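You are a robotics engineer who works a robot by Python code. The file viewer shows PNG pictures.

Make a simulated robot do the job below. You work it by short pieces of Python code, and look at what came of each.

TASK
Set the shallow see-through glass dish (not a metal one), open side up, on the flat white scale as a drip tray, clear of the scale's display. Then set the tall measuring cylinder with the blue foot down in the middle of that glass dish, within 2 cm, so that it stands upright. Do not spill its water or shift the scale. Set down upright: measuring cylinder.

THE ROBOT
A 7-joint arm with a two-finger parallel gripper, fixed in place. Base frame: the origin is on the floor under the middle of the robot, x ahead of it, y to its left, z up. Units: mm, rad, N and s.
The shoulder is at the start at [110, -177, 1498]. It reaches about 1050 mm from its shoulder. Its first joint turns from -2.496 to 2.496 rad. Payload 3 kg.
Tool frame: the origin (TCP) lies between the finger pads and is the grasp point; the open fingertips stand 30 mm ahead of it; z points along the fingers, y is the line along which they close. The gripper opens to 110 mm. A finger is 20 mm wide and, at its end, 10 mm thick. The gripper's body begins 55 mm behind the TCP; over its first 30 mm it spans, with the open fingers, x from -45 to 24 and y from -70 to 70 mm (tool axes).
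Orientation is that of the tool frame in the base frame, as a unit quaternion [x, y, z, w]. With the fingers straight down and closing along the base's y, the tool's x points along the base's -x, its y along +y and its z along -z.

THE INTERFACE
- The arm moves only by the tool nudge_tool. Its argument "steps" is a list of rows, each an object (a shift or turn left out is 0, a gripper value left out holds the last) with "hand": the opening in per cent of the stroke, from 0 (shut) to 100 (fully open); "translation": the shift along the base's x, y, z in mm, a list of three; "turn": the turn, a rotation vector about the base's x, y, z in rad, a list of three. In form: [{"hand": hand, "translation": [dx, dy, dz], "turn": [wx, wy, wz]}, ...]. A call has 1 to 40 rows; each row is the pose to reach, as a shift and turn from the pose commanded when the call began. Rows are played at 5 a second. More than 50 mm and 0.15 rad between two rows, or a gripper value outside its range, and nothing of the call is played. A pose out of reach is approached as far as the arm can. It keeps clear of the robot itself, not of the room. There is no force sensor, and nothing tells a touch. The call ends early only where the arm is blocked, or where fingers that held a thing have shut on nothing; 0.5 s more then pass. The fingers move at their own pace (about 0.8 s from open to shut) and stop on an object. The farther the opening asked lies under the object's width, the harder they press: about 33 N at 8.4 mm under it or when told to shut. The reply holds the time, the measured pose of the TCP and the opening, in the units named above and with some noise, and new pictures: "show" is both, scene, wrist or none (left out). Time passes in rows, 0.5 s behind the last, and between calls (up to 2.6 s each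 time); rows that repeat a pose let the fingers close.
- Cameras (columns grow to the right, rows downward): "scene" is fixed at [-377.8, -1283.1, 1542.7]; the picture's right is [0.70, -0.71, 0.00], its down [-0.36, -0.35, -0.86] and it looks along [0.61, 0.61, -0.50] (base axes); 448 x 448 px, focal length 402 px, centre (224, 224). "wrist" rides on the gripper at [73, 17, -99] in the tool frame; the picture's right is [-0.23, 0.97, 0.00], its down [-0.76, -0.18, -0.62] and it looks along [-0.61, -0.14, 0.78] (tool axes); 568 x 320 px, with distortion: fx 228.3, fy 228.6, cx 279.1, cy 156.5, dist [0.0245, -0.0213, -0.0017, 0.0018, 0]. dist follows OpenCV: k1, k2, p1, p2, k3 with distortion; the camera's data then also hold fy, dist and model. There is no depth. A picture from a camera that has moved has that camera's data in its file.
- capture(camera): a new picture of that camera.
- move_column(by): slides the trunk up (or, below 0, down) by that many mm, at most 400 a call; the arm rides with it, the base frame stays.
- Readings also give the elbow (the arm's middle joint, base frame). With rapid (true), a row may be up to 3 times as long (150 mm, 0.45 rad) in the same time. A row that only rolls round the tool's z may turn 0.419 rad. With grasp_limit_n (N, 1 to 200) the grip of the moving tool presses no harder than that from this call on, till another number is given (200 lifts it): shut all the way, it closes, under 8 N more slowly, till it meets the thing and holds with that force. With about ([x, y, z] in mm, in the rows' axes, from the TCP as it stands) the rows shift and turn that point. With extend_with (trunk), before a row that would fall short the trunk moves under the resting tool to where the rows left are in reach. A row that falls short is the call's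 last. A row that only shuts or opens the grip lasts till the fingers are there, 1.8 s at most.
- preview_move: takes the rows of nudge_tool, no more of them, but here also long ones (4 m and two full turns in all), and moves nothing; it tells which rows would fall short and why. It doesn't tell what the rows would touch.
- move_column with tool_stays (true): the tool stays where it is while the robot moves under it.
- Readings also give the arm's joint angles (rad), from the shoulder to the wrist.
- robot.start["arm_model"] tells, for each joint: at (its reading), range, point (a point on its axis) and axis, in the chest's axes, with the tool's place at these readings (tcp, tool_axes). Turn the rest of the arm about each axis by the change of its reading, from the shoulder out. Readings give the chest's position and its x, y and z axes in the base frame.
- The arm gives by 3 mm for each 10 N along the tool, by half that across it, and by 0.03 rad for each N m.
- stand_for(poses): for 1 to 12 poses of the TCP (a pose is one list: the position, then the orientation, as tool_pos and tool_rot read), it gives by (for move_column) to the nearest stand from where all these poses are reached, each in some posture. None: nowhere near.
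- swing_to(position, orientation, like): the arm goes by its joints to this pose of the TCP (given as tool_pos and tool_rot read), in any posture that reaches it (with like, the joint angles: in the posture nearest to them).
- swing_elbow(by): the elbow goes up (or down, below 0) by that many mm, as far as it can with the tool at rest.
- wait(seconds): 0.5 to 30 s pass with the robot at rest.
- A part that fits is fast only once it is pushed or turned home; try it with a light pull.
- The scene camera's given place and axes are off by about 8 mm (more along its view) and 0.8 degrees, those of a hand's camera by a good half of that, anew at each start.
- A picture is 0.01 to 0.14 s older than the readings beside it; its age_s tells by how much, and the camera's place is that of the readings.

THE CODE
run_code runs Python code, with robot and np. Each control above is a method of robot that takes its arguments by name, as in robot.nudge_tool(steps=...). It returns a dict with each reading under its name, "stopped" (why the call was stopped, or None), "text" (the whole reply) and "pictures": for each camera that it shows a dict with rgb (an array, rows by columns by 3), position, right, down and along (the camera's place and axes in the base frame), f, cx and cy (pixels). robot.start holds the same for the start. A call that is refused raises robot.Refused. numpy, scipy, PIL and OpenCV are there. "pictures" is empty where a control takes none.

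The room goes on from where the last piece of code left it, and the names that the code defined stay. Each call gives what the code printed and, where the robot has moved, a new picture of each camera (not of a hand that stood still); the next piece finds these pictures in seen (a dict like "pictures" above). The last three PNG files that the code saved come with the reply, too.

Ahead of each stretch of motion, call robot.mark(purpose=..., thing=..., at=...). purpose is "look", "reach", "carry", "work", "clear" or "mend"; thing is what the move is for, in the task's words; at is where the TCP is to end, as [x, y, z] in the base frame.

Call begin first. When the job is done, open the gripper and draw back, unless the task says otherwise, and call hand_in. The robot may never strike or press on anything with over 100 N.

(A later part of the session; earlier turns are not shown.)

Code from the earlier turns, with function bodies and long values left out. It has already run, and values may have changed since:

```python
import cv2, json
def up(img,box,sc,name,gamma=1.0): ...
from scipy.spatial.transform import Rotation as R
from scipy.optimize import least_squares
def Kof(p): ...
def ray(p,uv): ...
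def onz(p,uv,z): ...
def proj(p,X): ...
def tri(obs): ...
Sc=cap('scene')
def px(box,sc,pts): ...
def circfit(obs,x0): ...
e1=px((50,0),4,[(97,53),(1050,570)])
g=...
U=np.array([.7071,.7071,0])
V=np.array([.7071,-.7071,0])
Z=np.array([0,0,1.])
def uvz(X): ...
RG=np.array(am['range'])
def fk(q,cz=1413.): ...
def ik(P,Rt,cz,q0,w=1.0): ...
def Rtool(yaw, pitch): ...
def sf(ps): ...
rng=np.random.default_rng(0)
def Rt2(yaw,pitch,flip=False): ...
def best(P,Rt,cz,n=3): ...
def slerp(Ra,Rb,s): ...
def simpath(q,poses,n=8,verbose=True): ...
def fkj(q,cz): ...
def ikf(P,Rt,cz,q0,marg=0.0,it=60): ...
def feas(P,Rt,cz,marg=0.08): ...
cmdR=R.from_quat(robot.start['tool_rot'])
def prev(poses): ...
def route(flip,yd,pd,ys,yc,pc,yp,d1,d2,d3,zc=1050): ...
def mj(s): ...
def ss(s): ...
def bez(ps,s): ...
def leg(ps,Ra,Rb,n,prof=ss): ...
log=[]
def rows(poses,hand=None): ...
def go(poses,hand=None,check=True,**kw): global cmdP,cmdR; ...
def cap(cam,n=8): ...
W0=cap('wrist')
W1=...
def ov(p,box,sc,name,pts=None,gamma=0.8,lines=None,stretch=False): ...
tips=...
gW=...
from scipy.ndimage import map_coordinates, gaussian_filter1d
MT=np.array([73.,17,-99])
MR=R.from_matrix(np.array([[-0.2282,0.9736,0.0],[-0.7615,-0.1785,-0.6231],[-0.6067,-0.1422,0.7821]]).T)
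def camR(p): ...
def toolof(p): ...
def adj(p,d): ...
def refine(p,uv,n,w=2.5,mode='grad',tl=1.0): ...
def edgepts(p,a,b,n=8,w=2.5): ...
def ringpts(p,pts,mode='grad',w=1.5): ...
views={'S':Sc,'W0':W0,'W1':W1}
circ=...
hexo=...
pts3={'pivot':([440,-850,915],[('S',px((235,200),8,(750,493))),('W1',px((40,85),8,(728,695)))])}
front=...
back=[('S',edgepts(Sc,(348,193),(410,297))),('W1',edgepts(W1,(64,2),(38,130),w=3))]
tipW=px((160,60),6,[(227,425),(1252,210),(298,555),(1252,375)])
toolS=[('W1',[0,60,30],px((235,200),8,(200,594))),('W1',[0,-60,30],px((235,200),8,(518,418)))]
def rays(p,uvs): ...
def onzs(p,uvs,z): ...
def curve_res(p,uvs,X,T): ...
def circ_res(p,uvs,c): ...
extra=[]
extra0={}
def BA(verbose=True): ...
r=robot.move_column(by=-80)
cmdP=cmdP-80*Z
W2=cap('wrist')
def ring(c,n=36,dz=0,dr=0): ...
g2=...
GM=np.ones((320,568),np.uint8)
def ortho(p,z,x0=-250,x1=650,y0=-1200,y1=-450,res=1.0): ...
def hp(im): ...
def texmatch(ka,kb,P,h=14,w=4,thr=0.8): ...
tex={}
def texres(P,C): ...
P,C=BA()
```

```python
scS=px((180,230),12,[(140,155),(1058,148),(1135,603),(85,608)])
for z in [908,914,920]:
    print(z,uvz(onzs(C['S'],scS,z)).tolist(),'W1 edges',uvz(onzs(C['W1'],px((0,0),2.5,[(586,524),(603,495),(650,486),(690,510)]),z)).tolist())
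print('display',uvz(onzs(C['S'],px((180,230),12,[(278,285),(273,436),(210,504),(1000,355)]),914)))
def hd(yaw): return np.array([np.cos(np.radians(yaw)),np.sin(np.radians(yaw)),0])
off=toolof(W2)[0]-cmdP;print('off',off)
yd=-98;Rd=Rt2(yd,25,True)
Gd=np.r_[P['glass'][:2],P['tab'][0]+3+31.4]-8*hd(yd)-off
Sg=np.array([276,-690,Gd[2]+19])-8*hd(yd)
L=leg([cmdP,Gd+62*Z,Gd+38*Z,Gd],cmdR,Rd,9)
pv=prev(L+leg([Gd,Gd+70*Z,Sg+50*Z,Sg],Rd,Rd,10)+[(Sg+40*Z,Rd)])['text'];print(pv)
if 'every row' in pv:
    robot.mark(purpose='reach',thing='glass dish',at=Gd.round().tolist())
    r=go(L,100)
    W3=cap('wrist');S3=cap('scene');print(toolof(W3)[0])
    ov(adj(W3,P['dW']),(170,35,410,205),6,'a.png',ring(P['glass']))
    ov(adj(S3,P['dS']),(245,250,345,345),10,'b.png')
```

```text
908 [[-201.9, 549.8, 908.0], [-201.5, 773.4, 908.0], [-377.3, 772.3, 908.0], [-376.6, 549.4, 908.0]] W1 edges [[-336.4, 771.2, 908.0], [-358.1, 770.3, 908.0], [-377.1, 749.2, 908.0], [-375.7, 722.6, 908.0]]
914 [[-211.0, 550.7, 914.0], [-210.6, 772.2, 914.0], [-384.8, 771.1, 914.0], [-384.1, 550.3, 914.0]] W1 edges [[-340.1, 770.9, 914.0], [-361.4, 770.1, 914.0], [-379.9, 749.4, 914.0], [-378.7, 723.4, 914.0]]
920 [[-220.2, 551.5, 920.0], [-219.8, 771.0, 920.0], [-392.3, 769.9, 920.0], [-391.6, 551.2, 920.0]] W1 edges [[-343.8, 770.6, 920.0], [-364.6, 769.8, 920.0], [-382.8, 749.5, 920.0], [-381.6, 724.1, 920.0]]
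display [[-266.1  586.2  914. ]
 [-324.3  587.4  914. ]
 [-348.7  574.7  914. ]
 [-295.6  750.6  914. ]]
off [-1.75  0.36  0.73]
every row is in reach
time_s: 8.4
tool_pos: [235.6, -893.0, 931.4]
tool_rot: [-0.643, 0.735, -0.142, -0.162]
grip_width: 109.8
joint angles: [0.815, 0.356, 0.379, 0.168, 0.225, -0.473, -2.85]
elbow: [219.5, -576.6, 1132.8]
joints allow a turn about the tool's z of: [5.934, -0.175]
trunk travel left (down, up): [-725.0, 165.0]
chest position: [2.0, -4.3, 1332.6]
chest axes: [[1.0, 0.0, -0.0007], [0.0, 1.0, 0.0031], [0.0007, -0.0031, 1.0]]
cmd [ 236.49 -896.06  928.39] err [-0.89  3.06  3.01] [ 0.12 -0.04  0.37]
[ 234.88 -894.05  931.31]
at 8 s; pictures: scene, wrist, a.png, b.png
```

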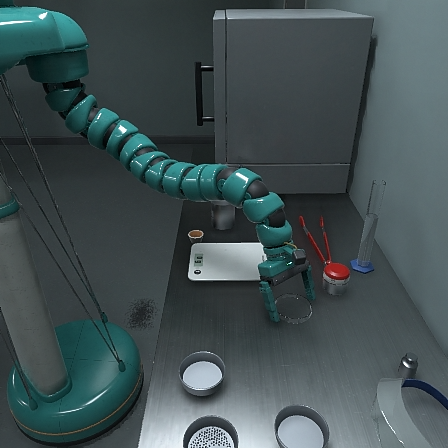

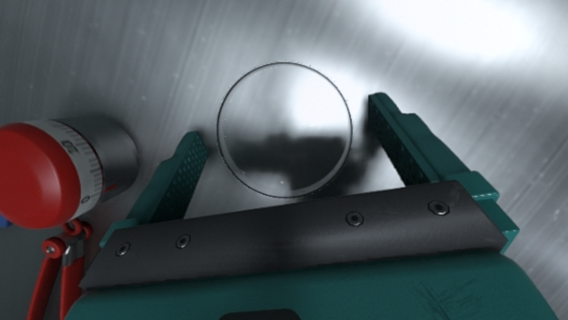

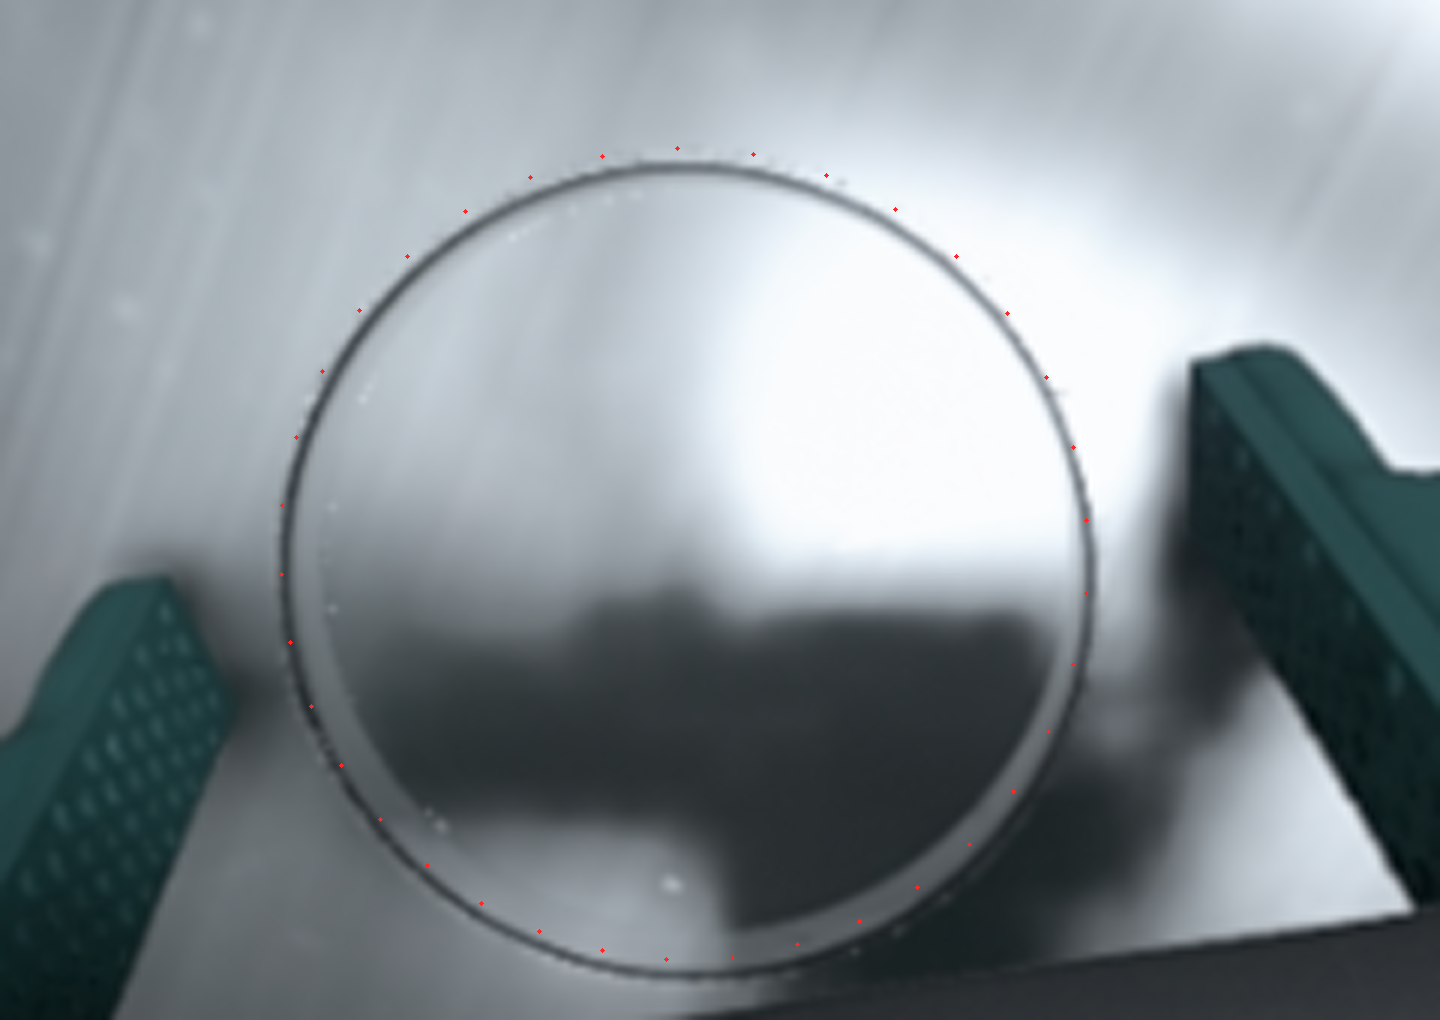

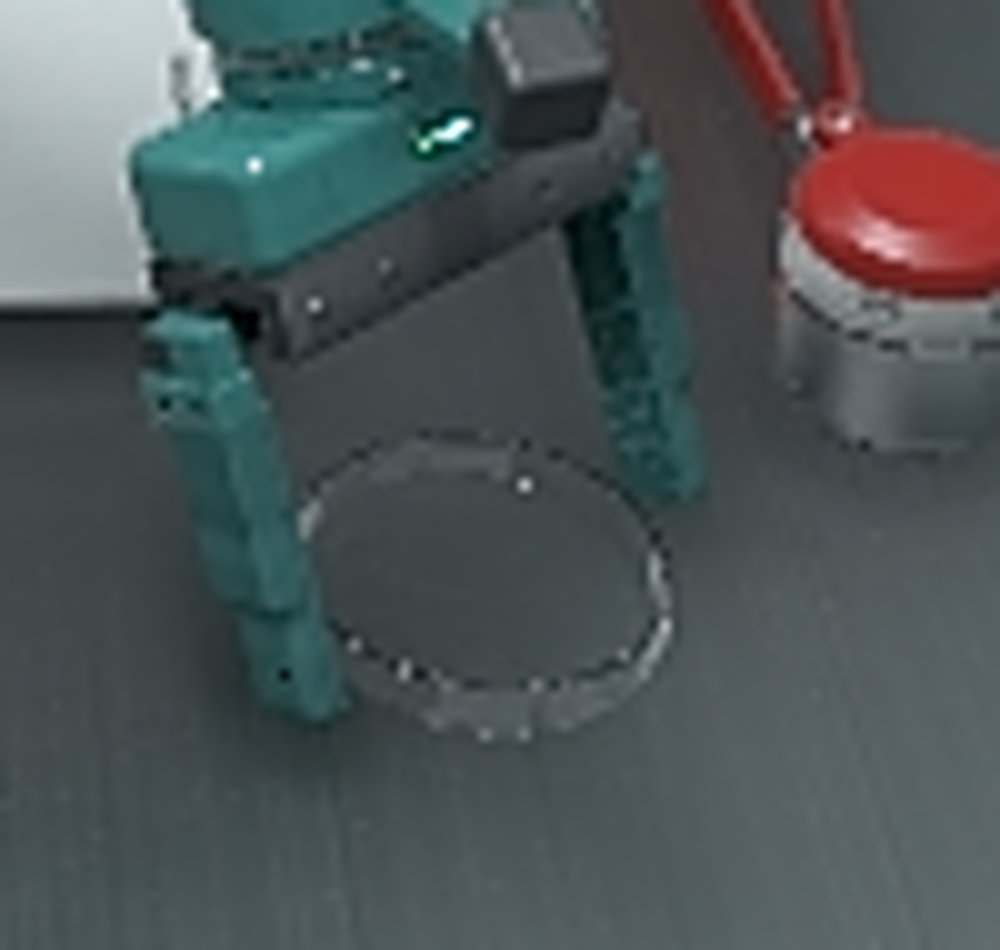

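```python
W3b=cap('wrist');print(toolof(W3b)[0],toolof(W3)[0], robot.capture(camera='wrist')['text'])
g3=px((170,35),6,[(685,167),(540,197),(420,268),(325,400),(286,560),(305,700),(378,835),(480,920),(600,966),(700,975),(850,938),(980,845),(1060,725),(1091,580),(1068,445),(1000,322),(885,220),(790,182)])
ga=ringpts(W3,g3,'dark');gb=ringpts(W3b,g3,'dark');print((ga-gb).mean(0))
views['W3']=W3b;circ['glass'][1].append(('W3',gb))
tex['W2','W3']=texmatch('W2','W3',P);tex['W1','W3']=texmatch('W1','W3',P);print([len(v) for v in tex.values()])
P,C=BA()
tp,tr=toolof(adj(W3b,P['nW3']));print(tp,tr.apply(tips[:4]*[.95,1,1])+tp)
print('dish centre in tool',tr.inv().apply(P['glass'][:3]-tp))
```

```text
[ 234.88 -894.05  931.31] [ 234.88 -894.05  931.31] taken
[0. 0.]
[20, 3, 3]
dS [  3.86  -4.76 -11.26  -0.4   -0.2    0.29] +- [3.06 3.65 3.54 0.23 0.18 0.19]
dW [-0.87 -2.26 -2.85 -0.14 -0.15 -0.21] +- [0.37 0.43 0.91 0.15 0.11 0.12]
tab [ 895.62  499.3  1098.09   -0.03] +- [1.2  2.14 2.28 0.17]
hex [ 504.52 -934.53    4.3    32.37    1.78] +- [1.79 1.02 0.71 0.39 0.01]
tipw [ 9.51 55.18] +- [0.16 0.31]
nW0 [-0.03  0.29  0.05 -0.03  0.    0.  ] +- [0.64 0.7  0.7  0.1  0.09 0.09]
nW1 [ 0.12  0.36  0.14 -0.02 -0.01  0.03] +- [0.49 0.58 0.53 0.08 0.07 0.07]
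nW2 [-0.05  1.17 -0.56 -0.01 -0.07  0.05] +- [0.44 0.62 0.46 0.08 0.07 0.07]
nW3 [-0.25 -1.02  0.07  0.01  0.05 -0.09] +- [0.52 0.65 0.52 0.1  0.09 0.09]
glass [ 233.64 -902.78  909.43   42.93] +- [0.59 0.62 1.28 0.24]
mrim [ -43.86 -892.61  920.06   44.94] +- [1.01 0.75 1.23 0.23]
mfloor [ -43.45 -892.96  900.02   38.29] +- [1.06 0.81 1.51 0.5 ]
pivot [ 422.19 -878.95  925.97] +- [2.78 0.96 2.44]
{'prior': 0.7, 'nW0': 0.2, 'nW1': 0.3, 'nW2': 0.8, 'nW3': 0.7, 'glassS': 0.6, 'glassW1': 0.7, 'glassW2': 1.1, 'glassW3': 0.3, 'mrimS': 0.5, 'mrimW1': 0.6, 'mrimW0': 2.2, 'mfloorS': 0.5, 'mfloorW1': 0.4, 'mfloorW0': 0.6, 'pivotS': 0.2, 'pivotW1': 0.5, 'pivotW2': 0.3, 'hexS1': 0.4, 'hexW11': 0.6, 'hexS0': 0.4, 'hexW10': 0.3, 'frS': 0.3, 'frW0': 0.2, 'frW1': 0.2, 'frW2': 0.1, 'bkS': 1.1, 'bkW1': 0.3, 'tips': 0.4, 'tS0': 1.2, 'tS1': 1.3, 'texW1W2': 0.4, 'texW2W3': 0.6, 'texW1W3': 0.5}
[ 234.7  -895.05  931.  ] [[ 286.45 -923.35  907.83]
 [ 177.38 -909.01  907.87]
 [ 288.69 -906.29  899.78]
 [ 179.62 -891.95  899.82]]
dish centre in tool [-2.07  0.03 22.85]
at 8 s; pictures: none, as the robot has not moved
```

```python
r=go([(cmdP,cmdR)],0,check=False,grasp_limit_n=12)
W4=cap('wrist');print(toolof(W4)[0])
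ov(adj(W4,P['dW']),(170,35,410,205),6,'a.png',ring(P['glass']))
```

```text
time_s: 11.0
tool_pos: [235.7, -893.1, 931.4]
tool_rot: [-0.641, 0.737, -0.141, -0.163]
grip_width: 86.9
joint angles: [0.813, 0.358, 0.377, 0.164, 0.218, -0.473, -2.848]
elbow: [220.3, -574.4, 1132.5]
joints allow a turn about the tool's z of: [5.934, -0.175]
trunk travel left (down, up): [-725.0, 165.0]
chest position: [1.1, -3.8, 1332.7]
chest axes: [[1.0, 0.0001, -0.0006], [-0.0001, 1.0, 0.0029], [0.0006, -0.0029, 1.0]]
cmd [ 236.49 -896.06  928.39] err [-0.79  2.96  3.01] [0.12 0.05 0.02]
[ 234.91 -894.15  931.35]
at 11 s; pictures: scene, wrist, a.png
```

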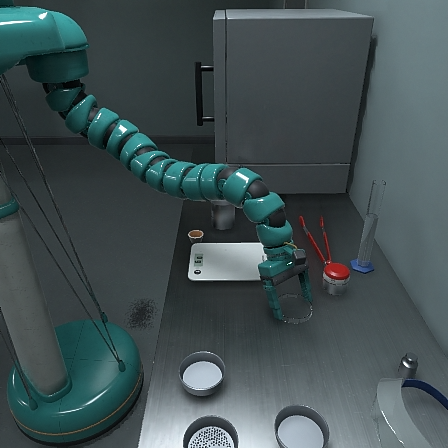

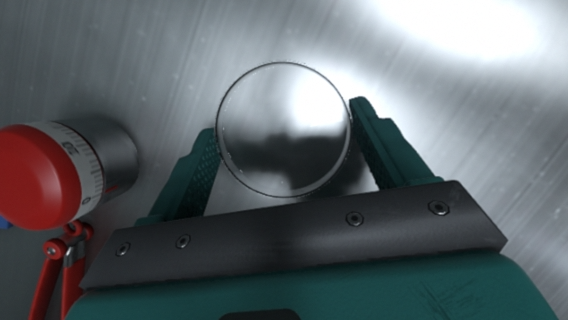

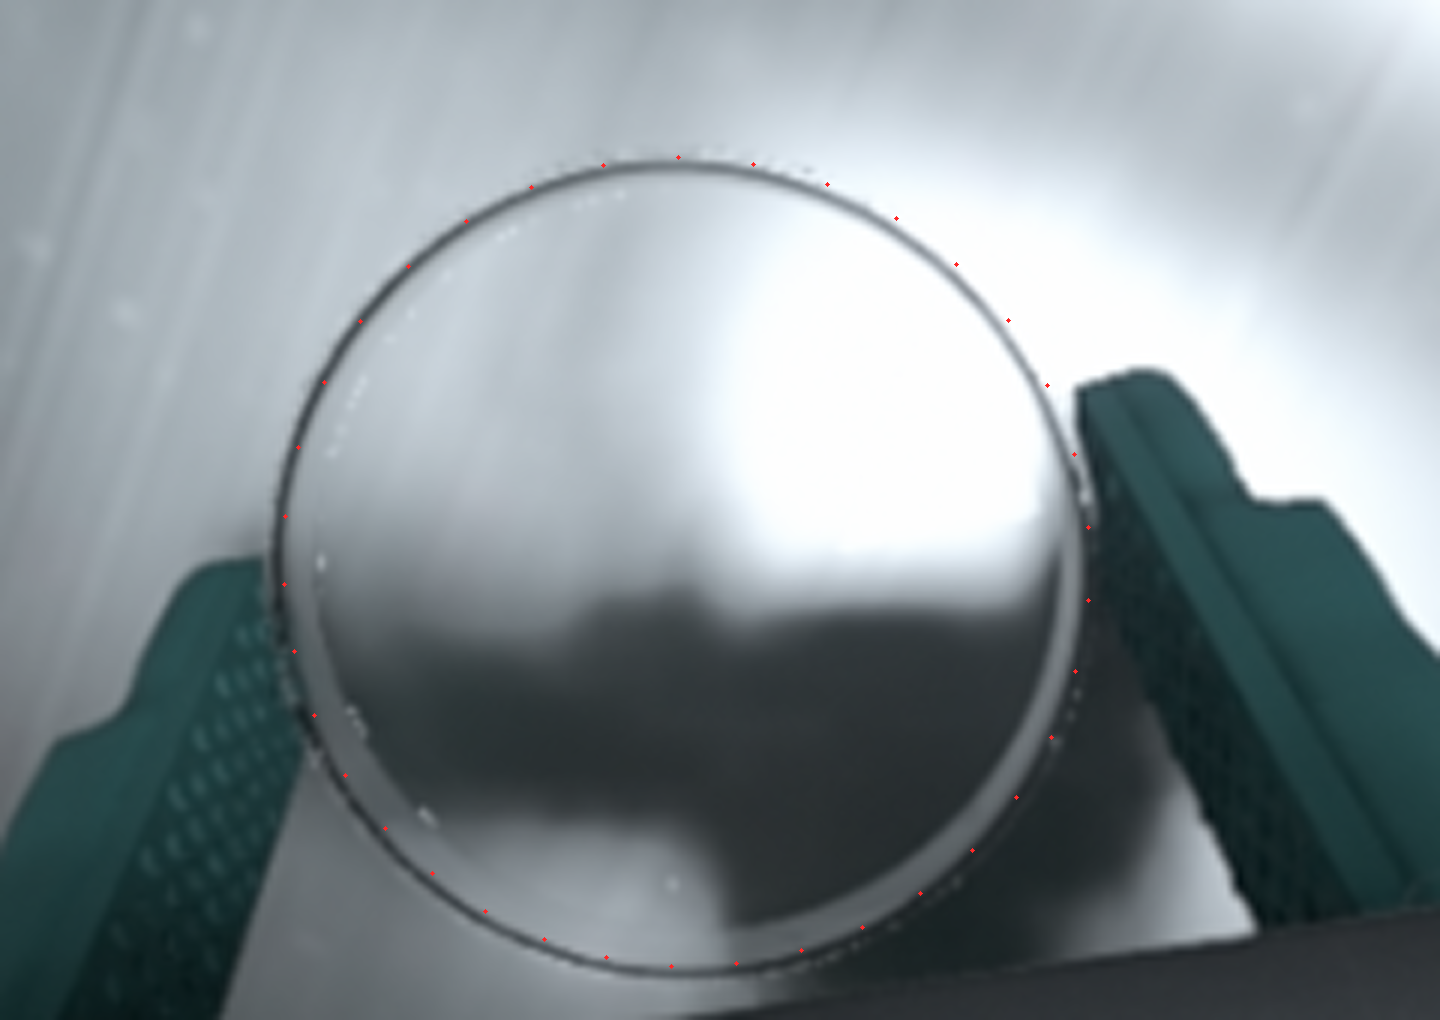

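```python
Tg=-292*U+680*V
Gd=cmdP.copy();tp_pick=toolof(W4)[0]
Sh=Gd+np.r_[Tg[:2]-P['glass'][:2]-[.8,0],30]
L=leg([Gd,Gd+62*Z,Sh+28*Z,Sh],Rd,Rd,14)
print(prev(L+[(Sh-18*Z,Rd),(Sh+30*Z,Rd)])['text'])
robot.mark(purpose='carry',thing='glass dish',at=(Sh-17*Z).round().tolist())
r=go(L)
W5=cap('wrist');S5=cap('scene');print(toolof(W5)[0])
ov(W5,(0,0,568,320),2.5,'a.png',gamma=1)
ov(S5,(180,205,290,295),11,'b.png')
```

```text
every row is in reach
time_s: 14.1
tool_pos: [276.4, -677.6, 962.4]
tool_rot: [-0.64, 0.737, -0.144, -0.164]
grip_width: 86.9
joint angles: [0.995, 0.148, 0.543, 0.541, 0.944, -0.686, -2.03]
elbow: [109.2, -476.9, 1103.5]
joints allow a turn about the tool's z of: [5.061, -0.873]
trunk travel left (down, up): [-725.0, 165.0]
chest position: [0.9, -3.6, 1332.7]
chest axes: [[1.0, 0.0, -0.0004], [0.0, 1.0, 0.0028], [0.0004, -0.0028, 1.0]]
cmd [ 276.4  -680.58  958.39] err [-0.    2.98  4.01] [-0.22 -0.1  -0.03]
[ 274.7  -678.82  960.58]
at 14 s; pictures: scene, wrist, a.png, b.png
```

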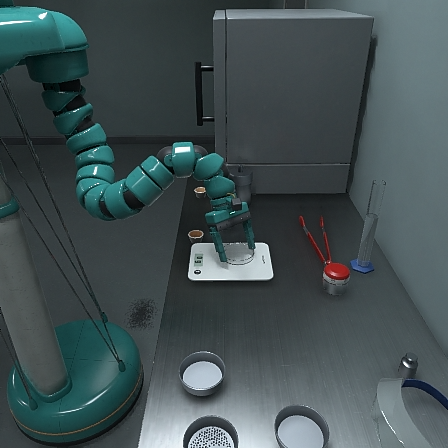

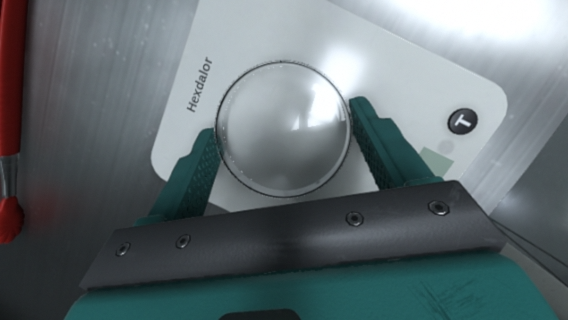

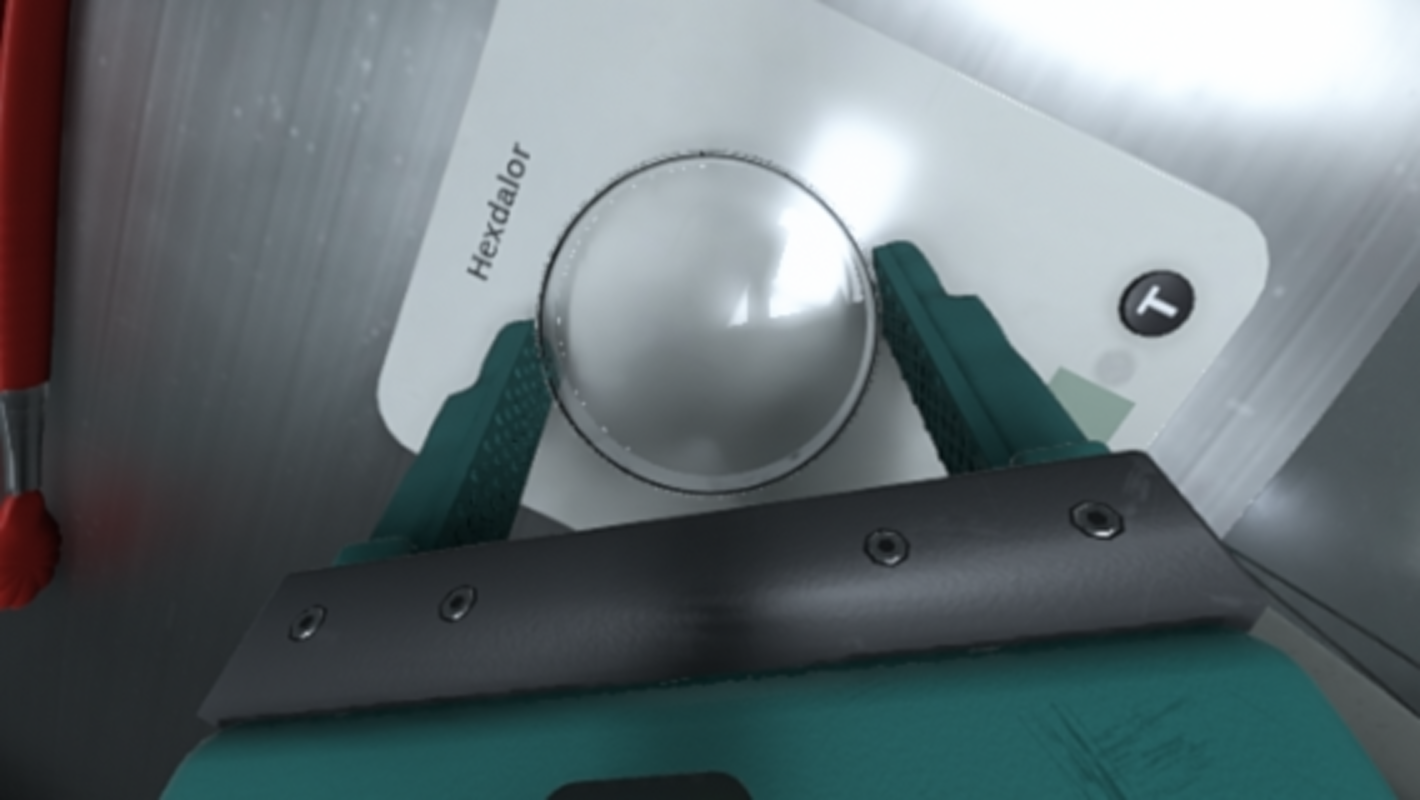

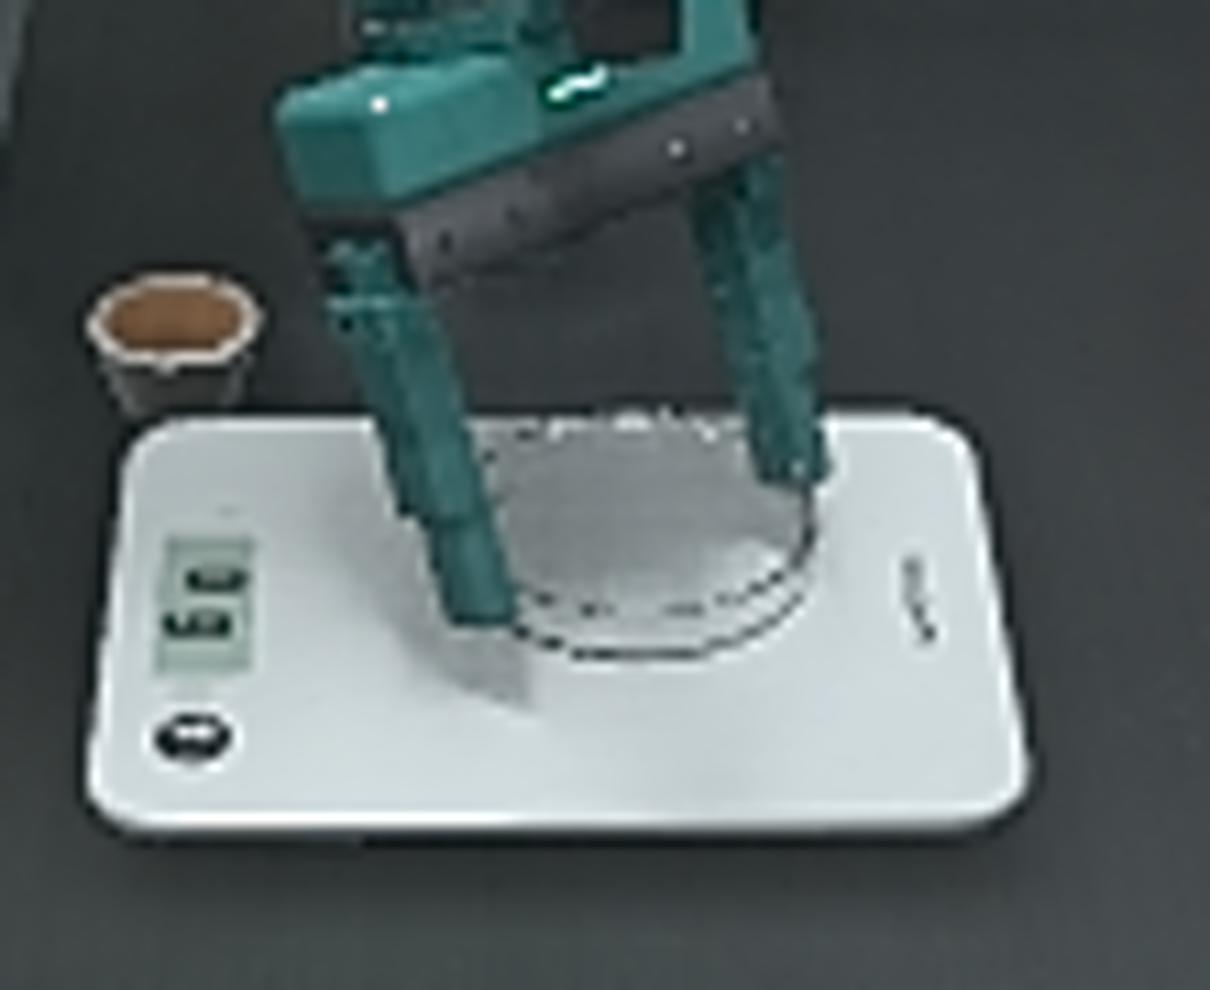

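```python
views['W5']=W5
def w25(*p_): return px((0,0),2.5,list(p_))
scE=[('S',0,edgepts(Sc,*px((180,230),12,[(130,230),(97,520)]))),('S',1,edgepts(Sc,*px((180,230),12,[(1068,220),(1120,510)]))),('S',3,edgepts(Sc,*px((180,230),12,[(300,156),(980,150)]))),
     ('W5',0,edgepts(W5,*w25((1255,305),(1152,443)))),('W5',1,edgepts(W5,*w25((497,5),(383,365)))),('W5',2,edgepts(W5,*w25((830,5),(1235,205)))),('W5',3,edgepts(W5,*w25((528,505),(572,527)),n=3)),
     ('W1',1,edgepts(W1,*w25((586,524),(603,495)),n=3,w=1.5)),('W1',2,edgepts(W1,*w25((650,486),(690,510)),n=3,w=1.5))]
scP={'T':[('S',px((180,230),12,(210,504))),('W5',w25((1157,303))[0])],'d1':[('S',px((180,230),12,(273,436))),('W5',w25((1059,367))[0])],'d2':[('S',px((180,230),12,(167,436))),('W5',w25((1134,403))[0])],'logo':[('S',px((180,230),12,(1002,355))),('W5',w25((498,213))[0])]}
extra0['scale']=[550,772,-377,-202,908,0]
for k,v in scP.items(): extra0['sp'+k]=onz(C['S'],v[0][1],908)[:2]
def scres(P,C):
    T=P['scale'];an=np.radians(45+T[5]);Uu=np.array([np.cos(an),np.sin(an),0]);Vv=np.array([Uu[1],-Uu[0],0]);o={}
    for c,i,u in scE:
        n,t=(Vv,Uu) if i<2 else (Uu,Vv)
        X=onzs(C[c],u,T[4]);X=X+np.outer(T[i]-X@n,n);o['sc%s_%d'%(c,i)]=curve_res(C[c],u,X,t)/.8
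    for k,v in scP.items():
        for c,u in v:o['sp'+k+c]=(proj(C[c],np.r_[P['sp'+k],T[4]])[0]-u)/.5
    return o
extra.append(scres)
front.append(('W5',edgepts(W5,*w25((1418,285),(1230,533)))))
P,C=BA()
ov(W5,(200,50,370,210),7,'a.png',gamma=1.5)
tp,tr=toolof(adj(W5,P['nW5']));print(tp,'dish bottom',tp[2]-(931.0-895.6))
```

```text
dS [  2.9   -4.89 -12.58  -0.42  -0.18   0.17] +- [2.55 3.1  3.09 0.18 0.15 0.15]
dW [-0.81 -2.05 -2.92 -0.06 -0.16 -0.25] +- [0.36 0.41 0.94 0.14 0.11 0.11]
tab [ 895.26  498.7  1098.68    0.  ] +- [1.18 1.75 1.99 0.15]
hex [ 505.34 -934.26    4.34   32.45    1.78] +- [1.66 0.96 0.71 0.39 0.01]
tipw [ 9.51 55.21] +- [0.16 0.32]
nW0 [-0.05  0.19  0.04 -0.02 -0.    0.01] +- [0.64 0.67 0.7  0.09 0.09 0.09]
nW1 [ 0.23  0.55  0.06 -0.03 -0.01  0.01] +- [0.48 0.58 0.49 0.08 0.07 0.07]
nW2 [-0.01  1.27 -0.51 -0.03 -0.07  0.04] +- [0.43 0.6  0.43 0.08 0.07 0.07]
nW3 [-0.32 -0.97  0.24  0.01  0.06 -0.1 ] +- [0.5  0.62 0.5  0.1  0.09 0.09]
nW5 [-0.31 -0.21 -0.18  0.04 -0.02  0.01] +- [0.59 0.64 0.57 0.1  0.09 0.1 ]
glass [ 233.79 -902.68  909.     43.03] +- [0.56 0.58 1.26 0.23]
mrim [ -44.37 -892.75  919.54   45.04] +- [0.94 0.72 1.18 0.21]
mfloor [ -43.95 -893.15  899.45   38.37] +- [0.99 0.77 1.46 0.5 ]
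pivot [ 422.72 -878.62  925.62] +- [2.73 0.92 2.43]
scale [ 550.47  769.54 -379.45 -210.7   913.65    0.07] +- [1.76 1.56 2.88 3.23 1.29 0.24]
spT [ 157.72 -652.92] +- [0.78 0.89]
spd1 [ 184.98 -643.48] +- [0.74 0.92]
spd2 [ 168.17 -626.76] +- [0.78 0.98]
splogo [ 323.21 -738.99] +- [0.86 0.74]
{'prior': 0.7, 'nW0': 0.1, 'nW1': 0.4, 'nW2': 0.9, 'nW3': 0.8, 'nW5': 0.3, 'glassS': 0.6, 'glassW1': 0.7, 'glassW2': 1.1, 'glassW3': 0.3, 'mrimS': 0.5, 'mrimW1': 0.6, 'mrimW0': 2.1, 'mfloorS': 0.5, 'mfloorW1': 0.4, 'mfloorW0': 0.7, 'pivotS': 0.2, 'pivotW1': 0.5, 'pivotW2': 0.3, 'hexS1': 0.4, 'hexW11': 0.6, 'hexS0': 0.4, 'hexW10': 0.3, 'frS': 0.3, 'frW0': 0.2, 'frW1': 0.2, 'frW2': 0.1, 'frW5': 0.3, 'bkS': 1.1, 'bkW1': 0.3, 'tips': 0.4, 'tS0': 1.4, 'tS1': 1.3, 'texW1W2': 0.4, 'texW2W3': 0.6, 'texW1W3': 0.5, 'scS_0': 0.3, 'scS_1': 0.1, 'scS_3': 0.3, 'scW5_0': 0.3, 'scW5_1': 0.3, 'scW5_2': 0.3, 'scW5_3': 0.2, 'scW1_1': 0.4, 'scW1_2': 0.2, 'spTS': 0.9, 'spTW5': 0.1, 'spd1S': 0.5, 'spd1W5': 0.1, 'spd2S': 0.7, 'spd2W5': 0.1, 'splogoS': 0.4, 'splogoW5': 0.1}
[ 274.91 -679.24  960.72] dish bottom 925.3152398070804
at 14 s; pictures: a.png
```

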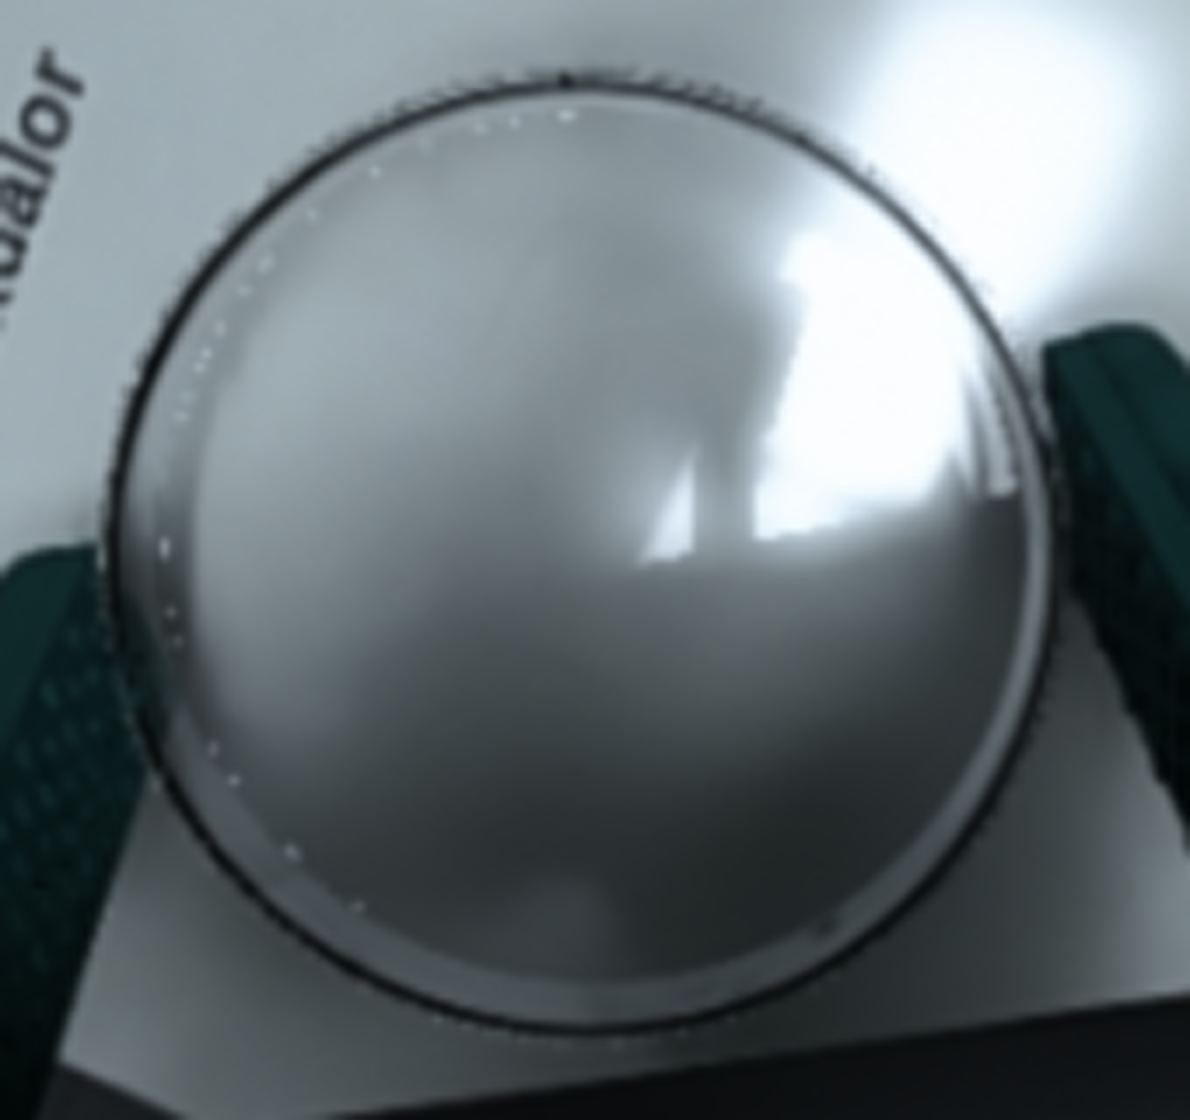

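```python
robot.mark(purpose='carry',thing='glass dish',at=(cmdP-12.3*Z).round().tolist())
r=go(leg([cmdP,cmdP-12.3*Z],Rd,Rd,4))
W6=cap('wrist');S6=cap('scene');print(toolof(W6)[0])
g4=ringpts(W4,g3-[1.2,0.3],'dark');g5=ringpts(W5,g4,'dark');g6=ringpts(W6,g4,'dark')
for gg in [g4,g5,g6]:print(cv2.fitEllipse(gg.astype(np.float32)))
ov(S6,(180,205,290,295),11,'b.png')
```

```text
time_s: 15.2
tool_pos: [275.2, -677.7, 949.4]
tool_rot: [-0.64, 0.737, -0.143, -0.165]
grip_width: 86.9
joint angles: [0.977, 0.14, 0.55, 0.536, 0.93, -0.674, -2.03]
elbow: [108.3, -473.7, 1096.8]
joints allow a turn about the tool's z of: [5.061, -0.873]
trunk travel left (down, up): [-725.0, 165.0]
chest position: [0.9, -3.3, 1332.7]
chest axes: [[1.0, 0.0, -0.0004], [0.0, 1.0, 0.0025], [0.0004, -0.0025, 1.0]]
cmd [ 276.4  -680.58  946.09] err [-1.2   2.88  3.31] [-0.21  0.05 -0.06]
[ 275.17 -677.73  948.35]
((283.0367736816406, 129.6262664794922), (133.73399353027344, 135.3118133544922), 139.2013702392578)
((282.89837646484375, 129.45912170410156), (133.90638732910156, 135.25270080566406), 149.74253845214844)
((282.95904541015625, 129.46885681152344), (134.0426483154297, 135.29315185546875), 149.22019958496094)
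at 15 s; pictures: scene, wrist, b.png
```

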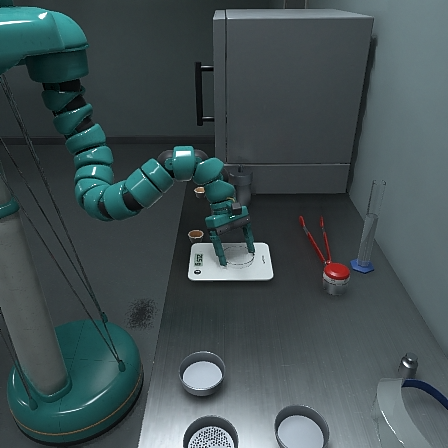

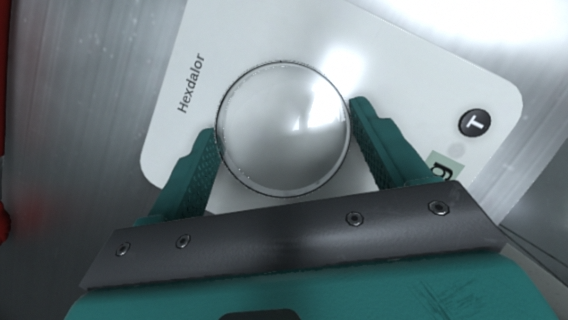

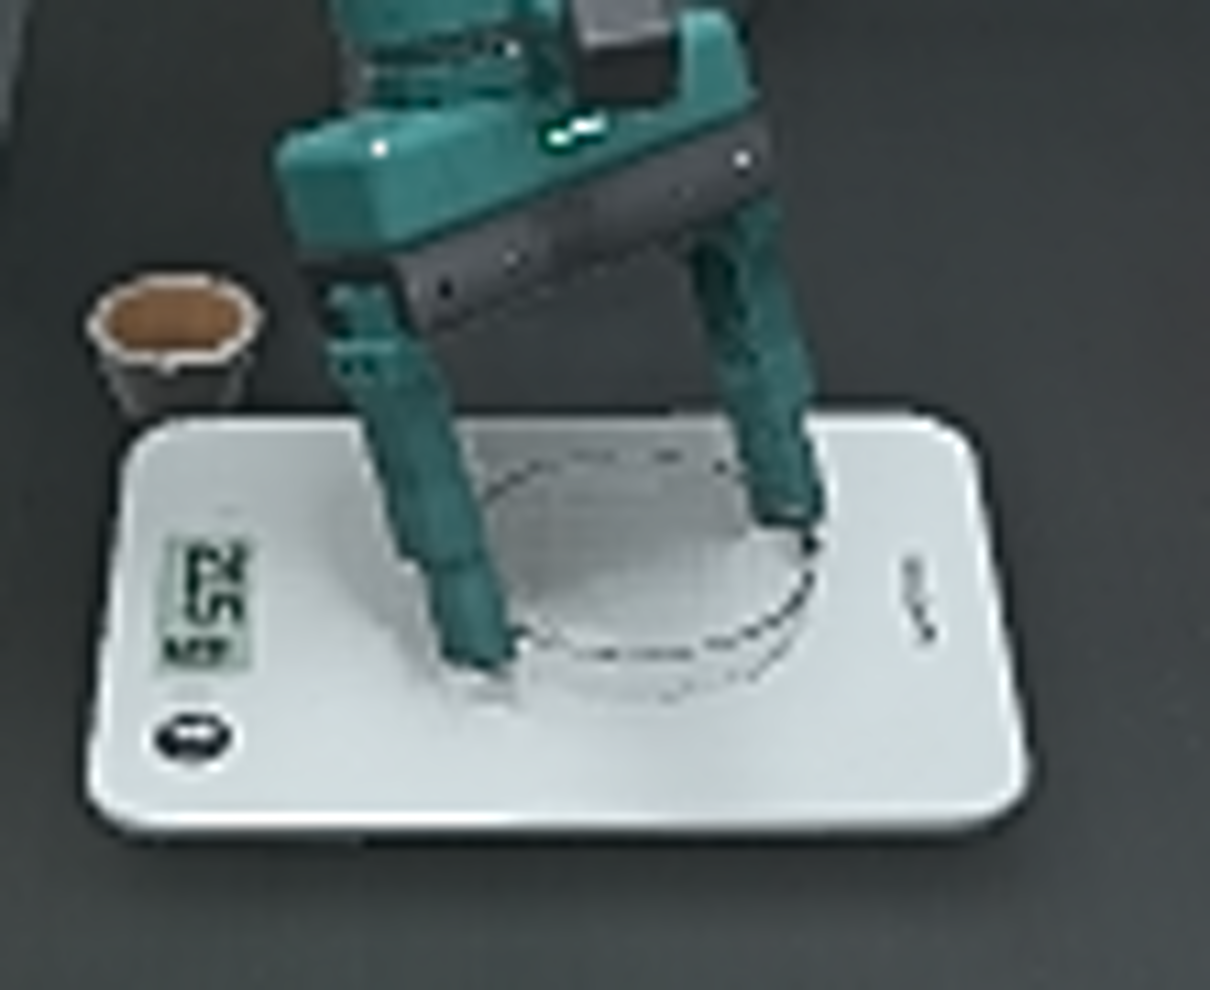

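```python
zt=P['tab'][0];Cx=np.r_[P['hex'][:2],0]
def b5(*p_): return px((170,150),5,list(p_))
def height(base,uv):
    o,v=ray(C['S'],uv);t_=((base[:2]-o[:2])@v[:2])/(v[:2]@v[:2]);return o+t_*v
for nm,b_,t_ in [('bottle1',(265,365),(265,165)),('bottle2',(352,262),(352,75)),('cup',(130,455),(130,420)),('timer',(822,685),(835,595))]:
    B=onz(C['S'],b5(b_)[0],zt);print(nm,B,uvz(B),height(B,b5(t_)[0]))
print('cyl top',height(Cx,px((340,170),10,(395,125))),'water',height(Cx,px((340,170),10,(325,460))))
Dc=circfit([(adj(W6,P['dW']),g6)],[274,-687,927.5,43])
X=onzs(adj(W6,P['dW']),g6,927.0);s_=least_squares(lambda x:np.linalg.norm(X[:,:2]-x[:2],axis=1)-x[2],[274,-687,43]);print('dish',s_.x);Dx=np.r_[s_.x[:2],0]
lin=lambda s:s
def croute(yc,pc,yp,zc,up_,back=110,ret=55):
    Rc=Rt2(yc,pc,True);Rp=Rt2(yp,pc,True);z3=Rc.as_matrix()[:,2];z4=Rp.as_matrix()[:,2]
    G=Cx+zc*Z;Pre=G-back*z3;Pp=Dx+(zc+20-up_)*Z
    return leg([cmdP,cmdP+70*Z,Pre-60*z3,Pre],cmdR,Rc,10,lin)+leg([Pre,G],Rc,Rc,3,lin)+leg([G,G+max(0,110-up_)*Z,Pp+90*Z,Pp+40*Z],Rc,Rp,10,lin)+[(Pp,Rp),(Pp-ret*z4,Rp)]
for pc in [65,75,90]:
  for yp in [-45,-70,-100]:
    for up_ in [0,90]:
        print(pc,yp,up_,prev(croute(-68,pc,yp,1060,up_))['text'][:150])
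```

```text
bottle1 [ 405.88 -500.27  895.26] [-66.7 640.7 895.3] [ 406.49 -500.87 1036.7 ]
bottle2 [ 550.27 -443.1   895.26] [ 75.8 702.4 895.3] [ 548.73 -441.42 1036.46]
cup [ 273.97 -517.39  895.26] [-172.1  559.6  895.3] [ 274.73 -518.04  919.98]
timer [ 376.99 -928.03  895.26] [-389.6  922.8  895.3] [ 376.46 -926.91  951.82]
cyl top [ 505.32 -934.22 1145.25] water [ 505.39 -934.4  1052.79]
dish [ 274.66 -685.98   42.92]
65 -45 0 would fall short: row 16, 17, 18, 19, 20, 21, 22, 23, 24, 25 (row 16: joint 3, 7 at its end (1 is at the shoulder); short by 24.0 mm and 0.017 rad; th
65 -45 90 would fall short: row 14, 16, 17, 18, 19, 20, 21, 22, 23, 24, 25 (row 14: joint 7 at its end (1 is at the shoulder); short by 5.0 mm and 0.017 rad; an
65 -70 0 would fall short: row 21, 22, 23, 24, 25 (row 21: joint 3, 4 at its end (1 is at the shoulder); short by 16.0 mm and 0.0 rad; the last pose is in reac
65 -70 90 would fall short: row 22, 23, 25 (row 22: joint 4 at its end (1 is at the shoulder); short by 11.0 mm and 0.0 rad; the last pose is in reach with the 
65 -100 0 would fall short: row 25 (row 25: joint 4, 7 at its end (1 is at the shoulder); short by 19.0 mm and 0.0 rad; the last pose is in reach with the trunk
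65 -100 90 every row is in reach
75 -45 0 would fall short: row 15, 25 (row 15: joint 7 at its end (1 is at the shoulder); short by 27.0 mm and 0.035 rad; the last pose is in reach with the tr
75 -45 90 would fall short: row 15, 23, 24, 25 (row 15: joint 7 at its end (1 is at the shoulder); short by 8.0 mm and 0.017 rad; another posture of the arm rea
75 -70 0 would fall short: row 21, 22, 23, 24, 25 (row 21: joint 4 at its end (1 is at the shoulder); short by 20.0 mm and 0.0 rad; the last pose is in reach w
75 -70 90 would fall short: row 25 (row 25: joint 4 at its end (1 is at the shoulder); short by 23.0 mm and 0.0 rad; the last pose is in reach with the trunk mo
75 -100 0 every row is in reach
75 -100 90 every row is in reach
90 -45 0 would fall short: row 24, 25 (row 24: joint 3, 7 at its end (1 is at the shoulder); short by 21.0 mm and 0.017 rad; another posture of the arm reaches
90 -45 90 would fall short: row 16 (row 16: joint 3 at its end (1 is at the shoulder); short by 6.0 mm and 0.0 rad; another posture of the arm reaches the last 
90 -70 0 would fall short: row 22, 23, 25 (row 22: joint 4, 7 at its end (1 is at the shoulder); short by 9.0 mm and 0.0 rad; the last pose is in reach with th
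90 -70 90 every row is in reach
90 -100 0 every row is in reach
90 -100 90 every row is in reach
at 15 s; pictures: scene, wrist
```

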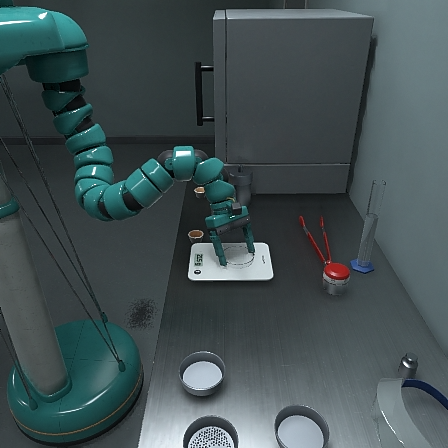

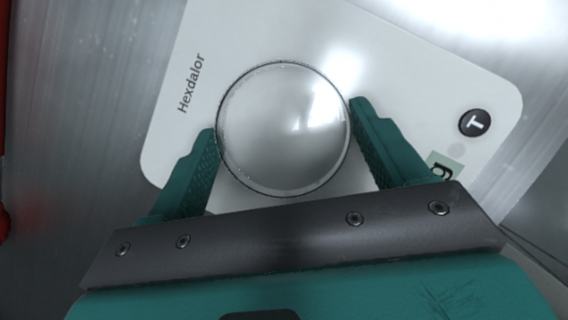

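```python
ov(Sc,(200,150,270,240),12,'a.png',gamma=0.7)
def armclear(q,cz):
    p,Rm,pts=fk(q,cz);pts=np.vstack([pts[1:],p-70*Rm[:,2]])
    S_=np.vstack([np.linspace(a,b,8) for a,b in zip(pts[:-1],pts[1:])])
    out=[]
    for bx,by,top in [(406,-500,1045),(550,-443,1045)]:
        dr=np.maximum(0,np.hypot(S_[:,0]-bx,S_[:,1]-by)-37);dz=np.maximum(0,S_[:,2]-top);out.append(np.hypot(dr,dz).min()-50)
    return round(min(out)),round(S_[:,2].min()-50)
def manifold(Pt,Rt,cz,n=60):
    o=[]
    for i in range(n):
        q,e=ikf(Pt,Rt,cz,rng.uniform(RG[:,0],RG[:,1])*[.4,1,1,1,1,1,1]+[1,0,0,0,0,0,0],0,80)
        if e<1:o.append(np.r_[q,fk(q,cz)[2][3],armclear(q,cz)])
    o=np.array(o);return o[np.argsort(o[:,0])] if len(o) else o
qn=np.array(r['joint angles'])
for pc,yp,zc,up_ in [(75,-100,1060,0),(80,-100,1070,0),(80,-95,1070,0),(90,-95,1080,0),(80,-90,1070,70),(80,-85,1070,90),(75,-90,1075,90),(90,-80,1080,90)]:
    L=croute(-68,pc,yp,zc,up_);print(pc,yp,zc,up_,prev(L)['text'][:120])
    q=qn.copy();cl=[]
    for i,(Pt,Rt) in enumerate(L):
        q,e=ikf(Pt,Rt,1333,q,0,100);cl.append(armclear(q,1333+(up_ if i>12 else 0))+(round(e),))
        if i in(9,12,23):print('   ',i,q,fk(q,1333)[2][3])
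    cl=np.array(cl);print('   min clear',cl[:,:2].min(0),'err',cl[:,2].max())
    m=manifold(L[-1][0]+up_*Z,L[-1][1],1333+up_);print('   any posture',len(m),m[:,-2:].min(0) if len(m) else None)
```

```text
75 -100 1060 0 every row is in reach
    9 [ 0.49  0.21  0.5   0.43  0.23 -0.42 -2.49] [ 244.9  -526.3  1066.15]
    12 [ 0.76  0.38  0.18  0.2  -0.08 -0.22 -2.9 ] [ 347.75 -565.07 1134.5 ]
    23 [ 0.65  0.03  0.63  0.65 -0.01 -0.68 -1.8 ] [  72.6  -487.68 1050.76]
   min clear [ 27 966] err 87
   any posture 16 [ 32. 886.]
80 -100 1070 0 every row is in reach
    9 [ 0.47  0.19  0.5   0.43  0.13 -0.39 -2.42] [ 242.99 -518.15 1055.06]
    12 [ 0.73  0.37  0.2   0.21 -0.12 -0.19 -2.85] [ 349.6  -560.17 1127.2 ]
    23 [ 0.56  0.1   0.29  0.65 -0.78 -0.68 -2.61] [ 216.52 -442.49  937.67]
   min clear [ 20 873] err 56
   any posture 18 [ 35. 877.]
80 -95 1070 0 would fall short: row 25 (row 25: joint 4, 7 at its end (1 is at the shoulder); short by 25.0 mm and 0.0 rad; the last p
    9 [ 0.47  0.19  0.5   0.43  0.13 -0.39 -2.42] [ 242.99 -518.15 1055.06]
    12 [ 0.73  0.37  0.2   0.21 -0.12 -0.19 -2.85] [ 349.6  -560.17 1127.2 ]
    23 [ 0.6   0.02  0.63  0.65 -0.13 -0.68 -1.83] [  79.72 -484.09 1048.05]
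   min clear [ 21 966] err 68
   any posture 16 [ 50. 874.]
90 -95 1080 0 every row is in reach
    9 [ 0.42  0.16  0.47  0.41 -0.17 -0.31 -2.23] [ 253.09 -496.27 1026.25]
    12 [ 0.78  0.36  0.11  0.2  -0.58 -0.13 -2.49] [ 363.65 -547.33 1108.24]
    23 [-0.95 -0.16  0.47 -0.22 -0.81  0.02  0.01] [ 305.85 -310.6   986.18]
   min clear [-16 922] err 85
   any posture 24 [ 45. 861.]
80 -90 1070 70 every row is in reach
    9 [ 0.47  0.19  0.5   0.43  0.13 -0.39 -2.42] [ 242.99 -518.15 1055.06]
    12 [ 0.73  0.37  0.2   0.21 -0.12 -0.19 -2.85] [ 349.6  -560.17 1127.2 ]
    23 [ 0.53 -0.05  0.6   0.63 -0.23 -0.65 -1.71] [  64.42 -459.3  1029.44]
   min clear [ 21 966] err 22
   any posture 17 [ 71. 908.]
80 -85 1070 90 every row is in reach
    9 [ 0.47  0.19  0.5   0.43  0.13 -0.39 -2.42] [ 242.99 -518.15 1055.06]
    12 [ 0.73  0.37  0.2   0.21 -0.12 -0.19 -2.85] [ 349.6  -560.17 1127.2 ]
    23 [ 0.53 -0.08  0.59  0.62 -0.28 -0.6  -1.68] [  49.09 -447.16 1022.8 ]
   min clear [ 21 966] err 20
   any posture 19 [ 83. 916.]
75 -90 1075 90 every row is in reach
    9 [ 0.5   0.22  0.51  0.44  0.26 -0.44 -2.51] [ 245.08 -530.4  1073.7 ]
    12 [ 0.73  0.38  0.21  0.22 -0.04 -0.24 -2.93] [ 345.46 -564.95 1135.79]
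    23 [ 0.57 -0.03  0.61  0.64 -0.1  -0.65 -1.72] [  64.01 -464.6  1032.29]
   min clear [ 32 967] err 31
   any posture 22 [ 84. 926.]
90 -80 1080 90 every row is in reach
    9 [ 0.42  0.16  0.47  0.41 -0.17 -0.31 -2.23] [ 253.09 -496.27 1026.25]
    12 [ 0.78  0.36  0.11  0.2  -0.58 -0.13 -2.49] [ 363.65 -547.33 1108.24]
    23 [-1.52 -0.23  0.14 -0.17 -0.21 -0.06 -0.01] [ 206.53 -294.73  938.5 ]
   min clear [ -2 950] err 19
   any posture 42 [ 86. 911.]
at 15 s; pictures: scene, wrist, a.png
```

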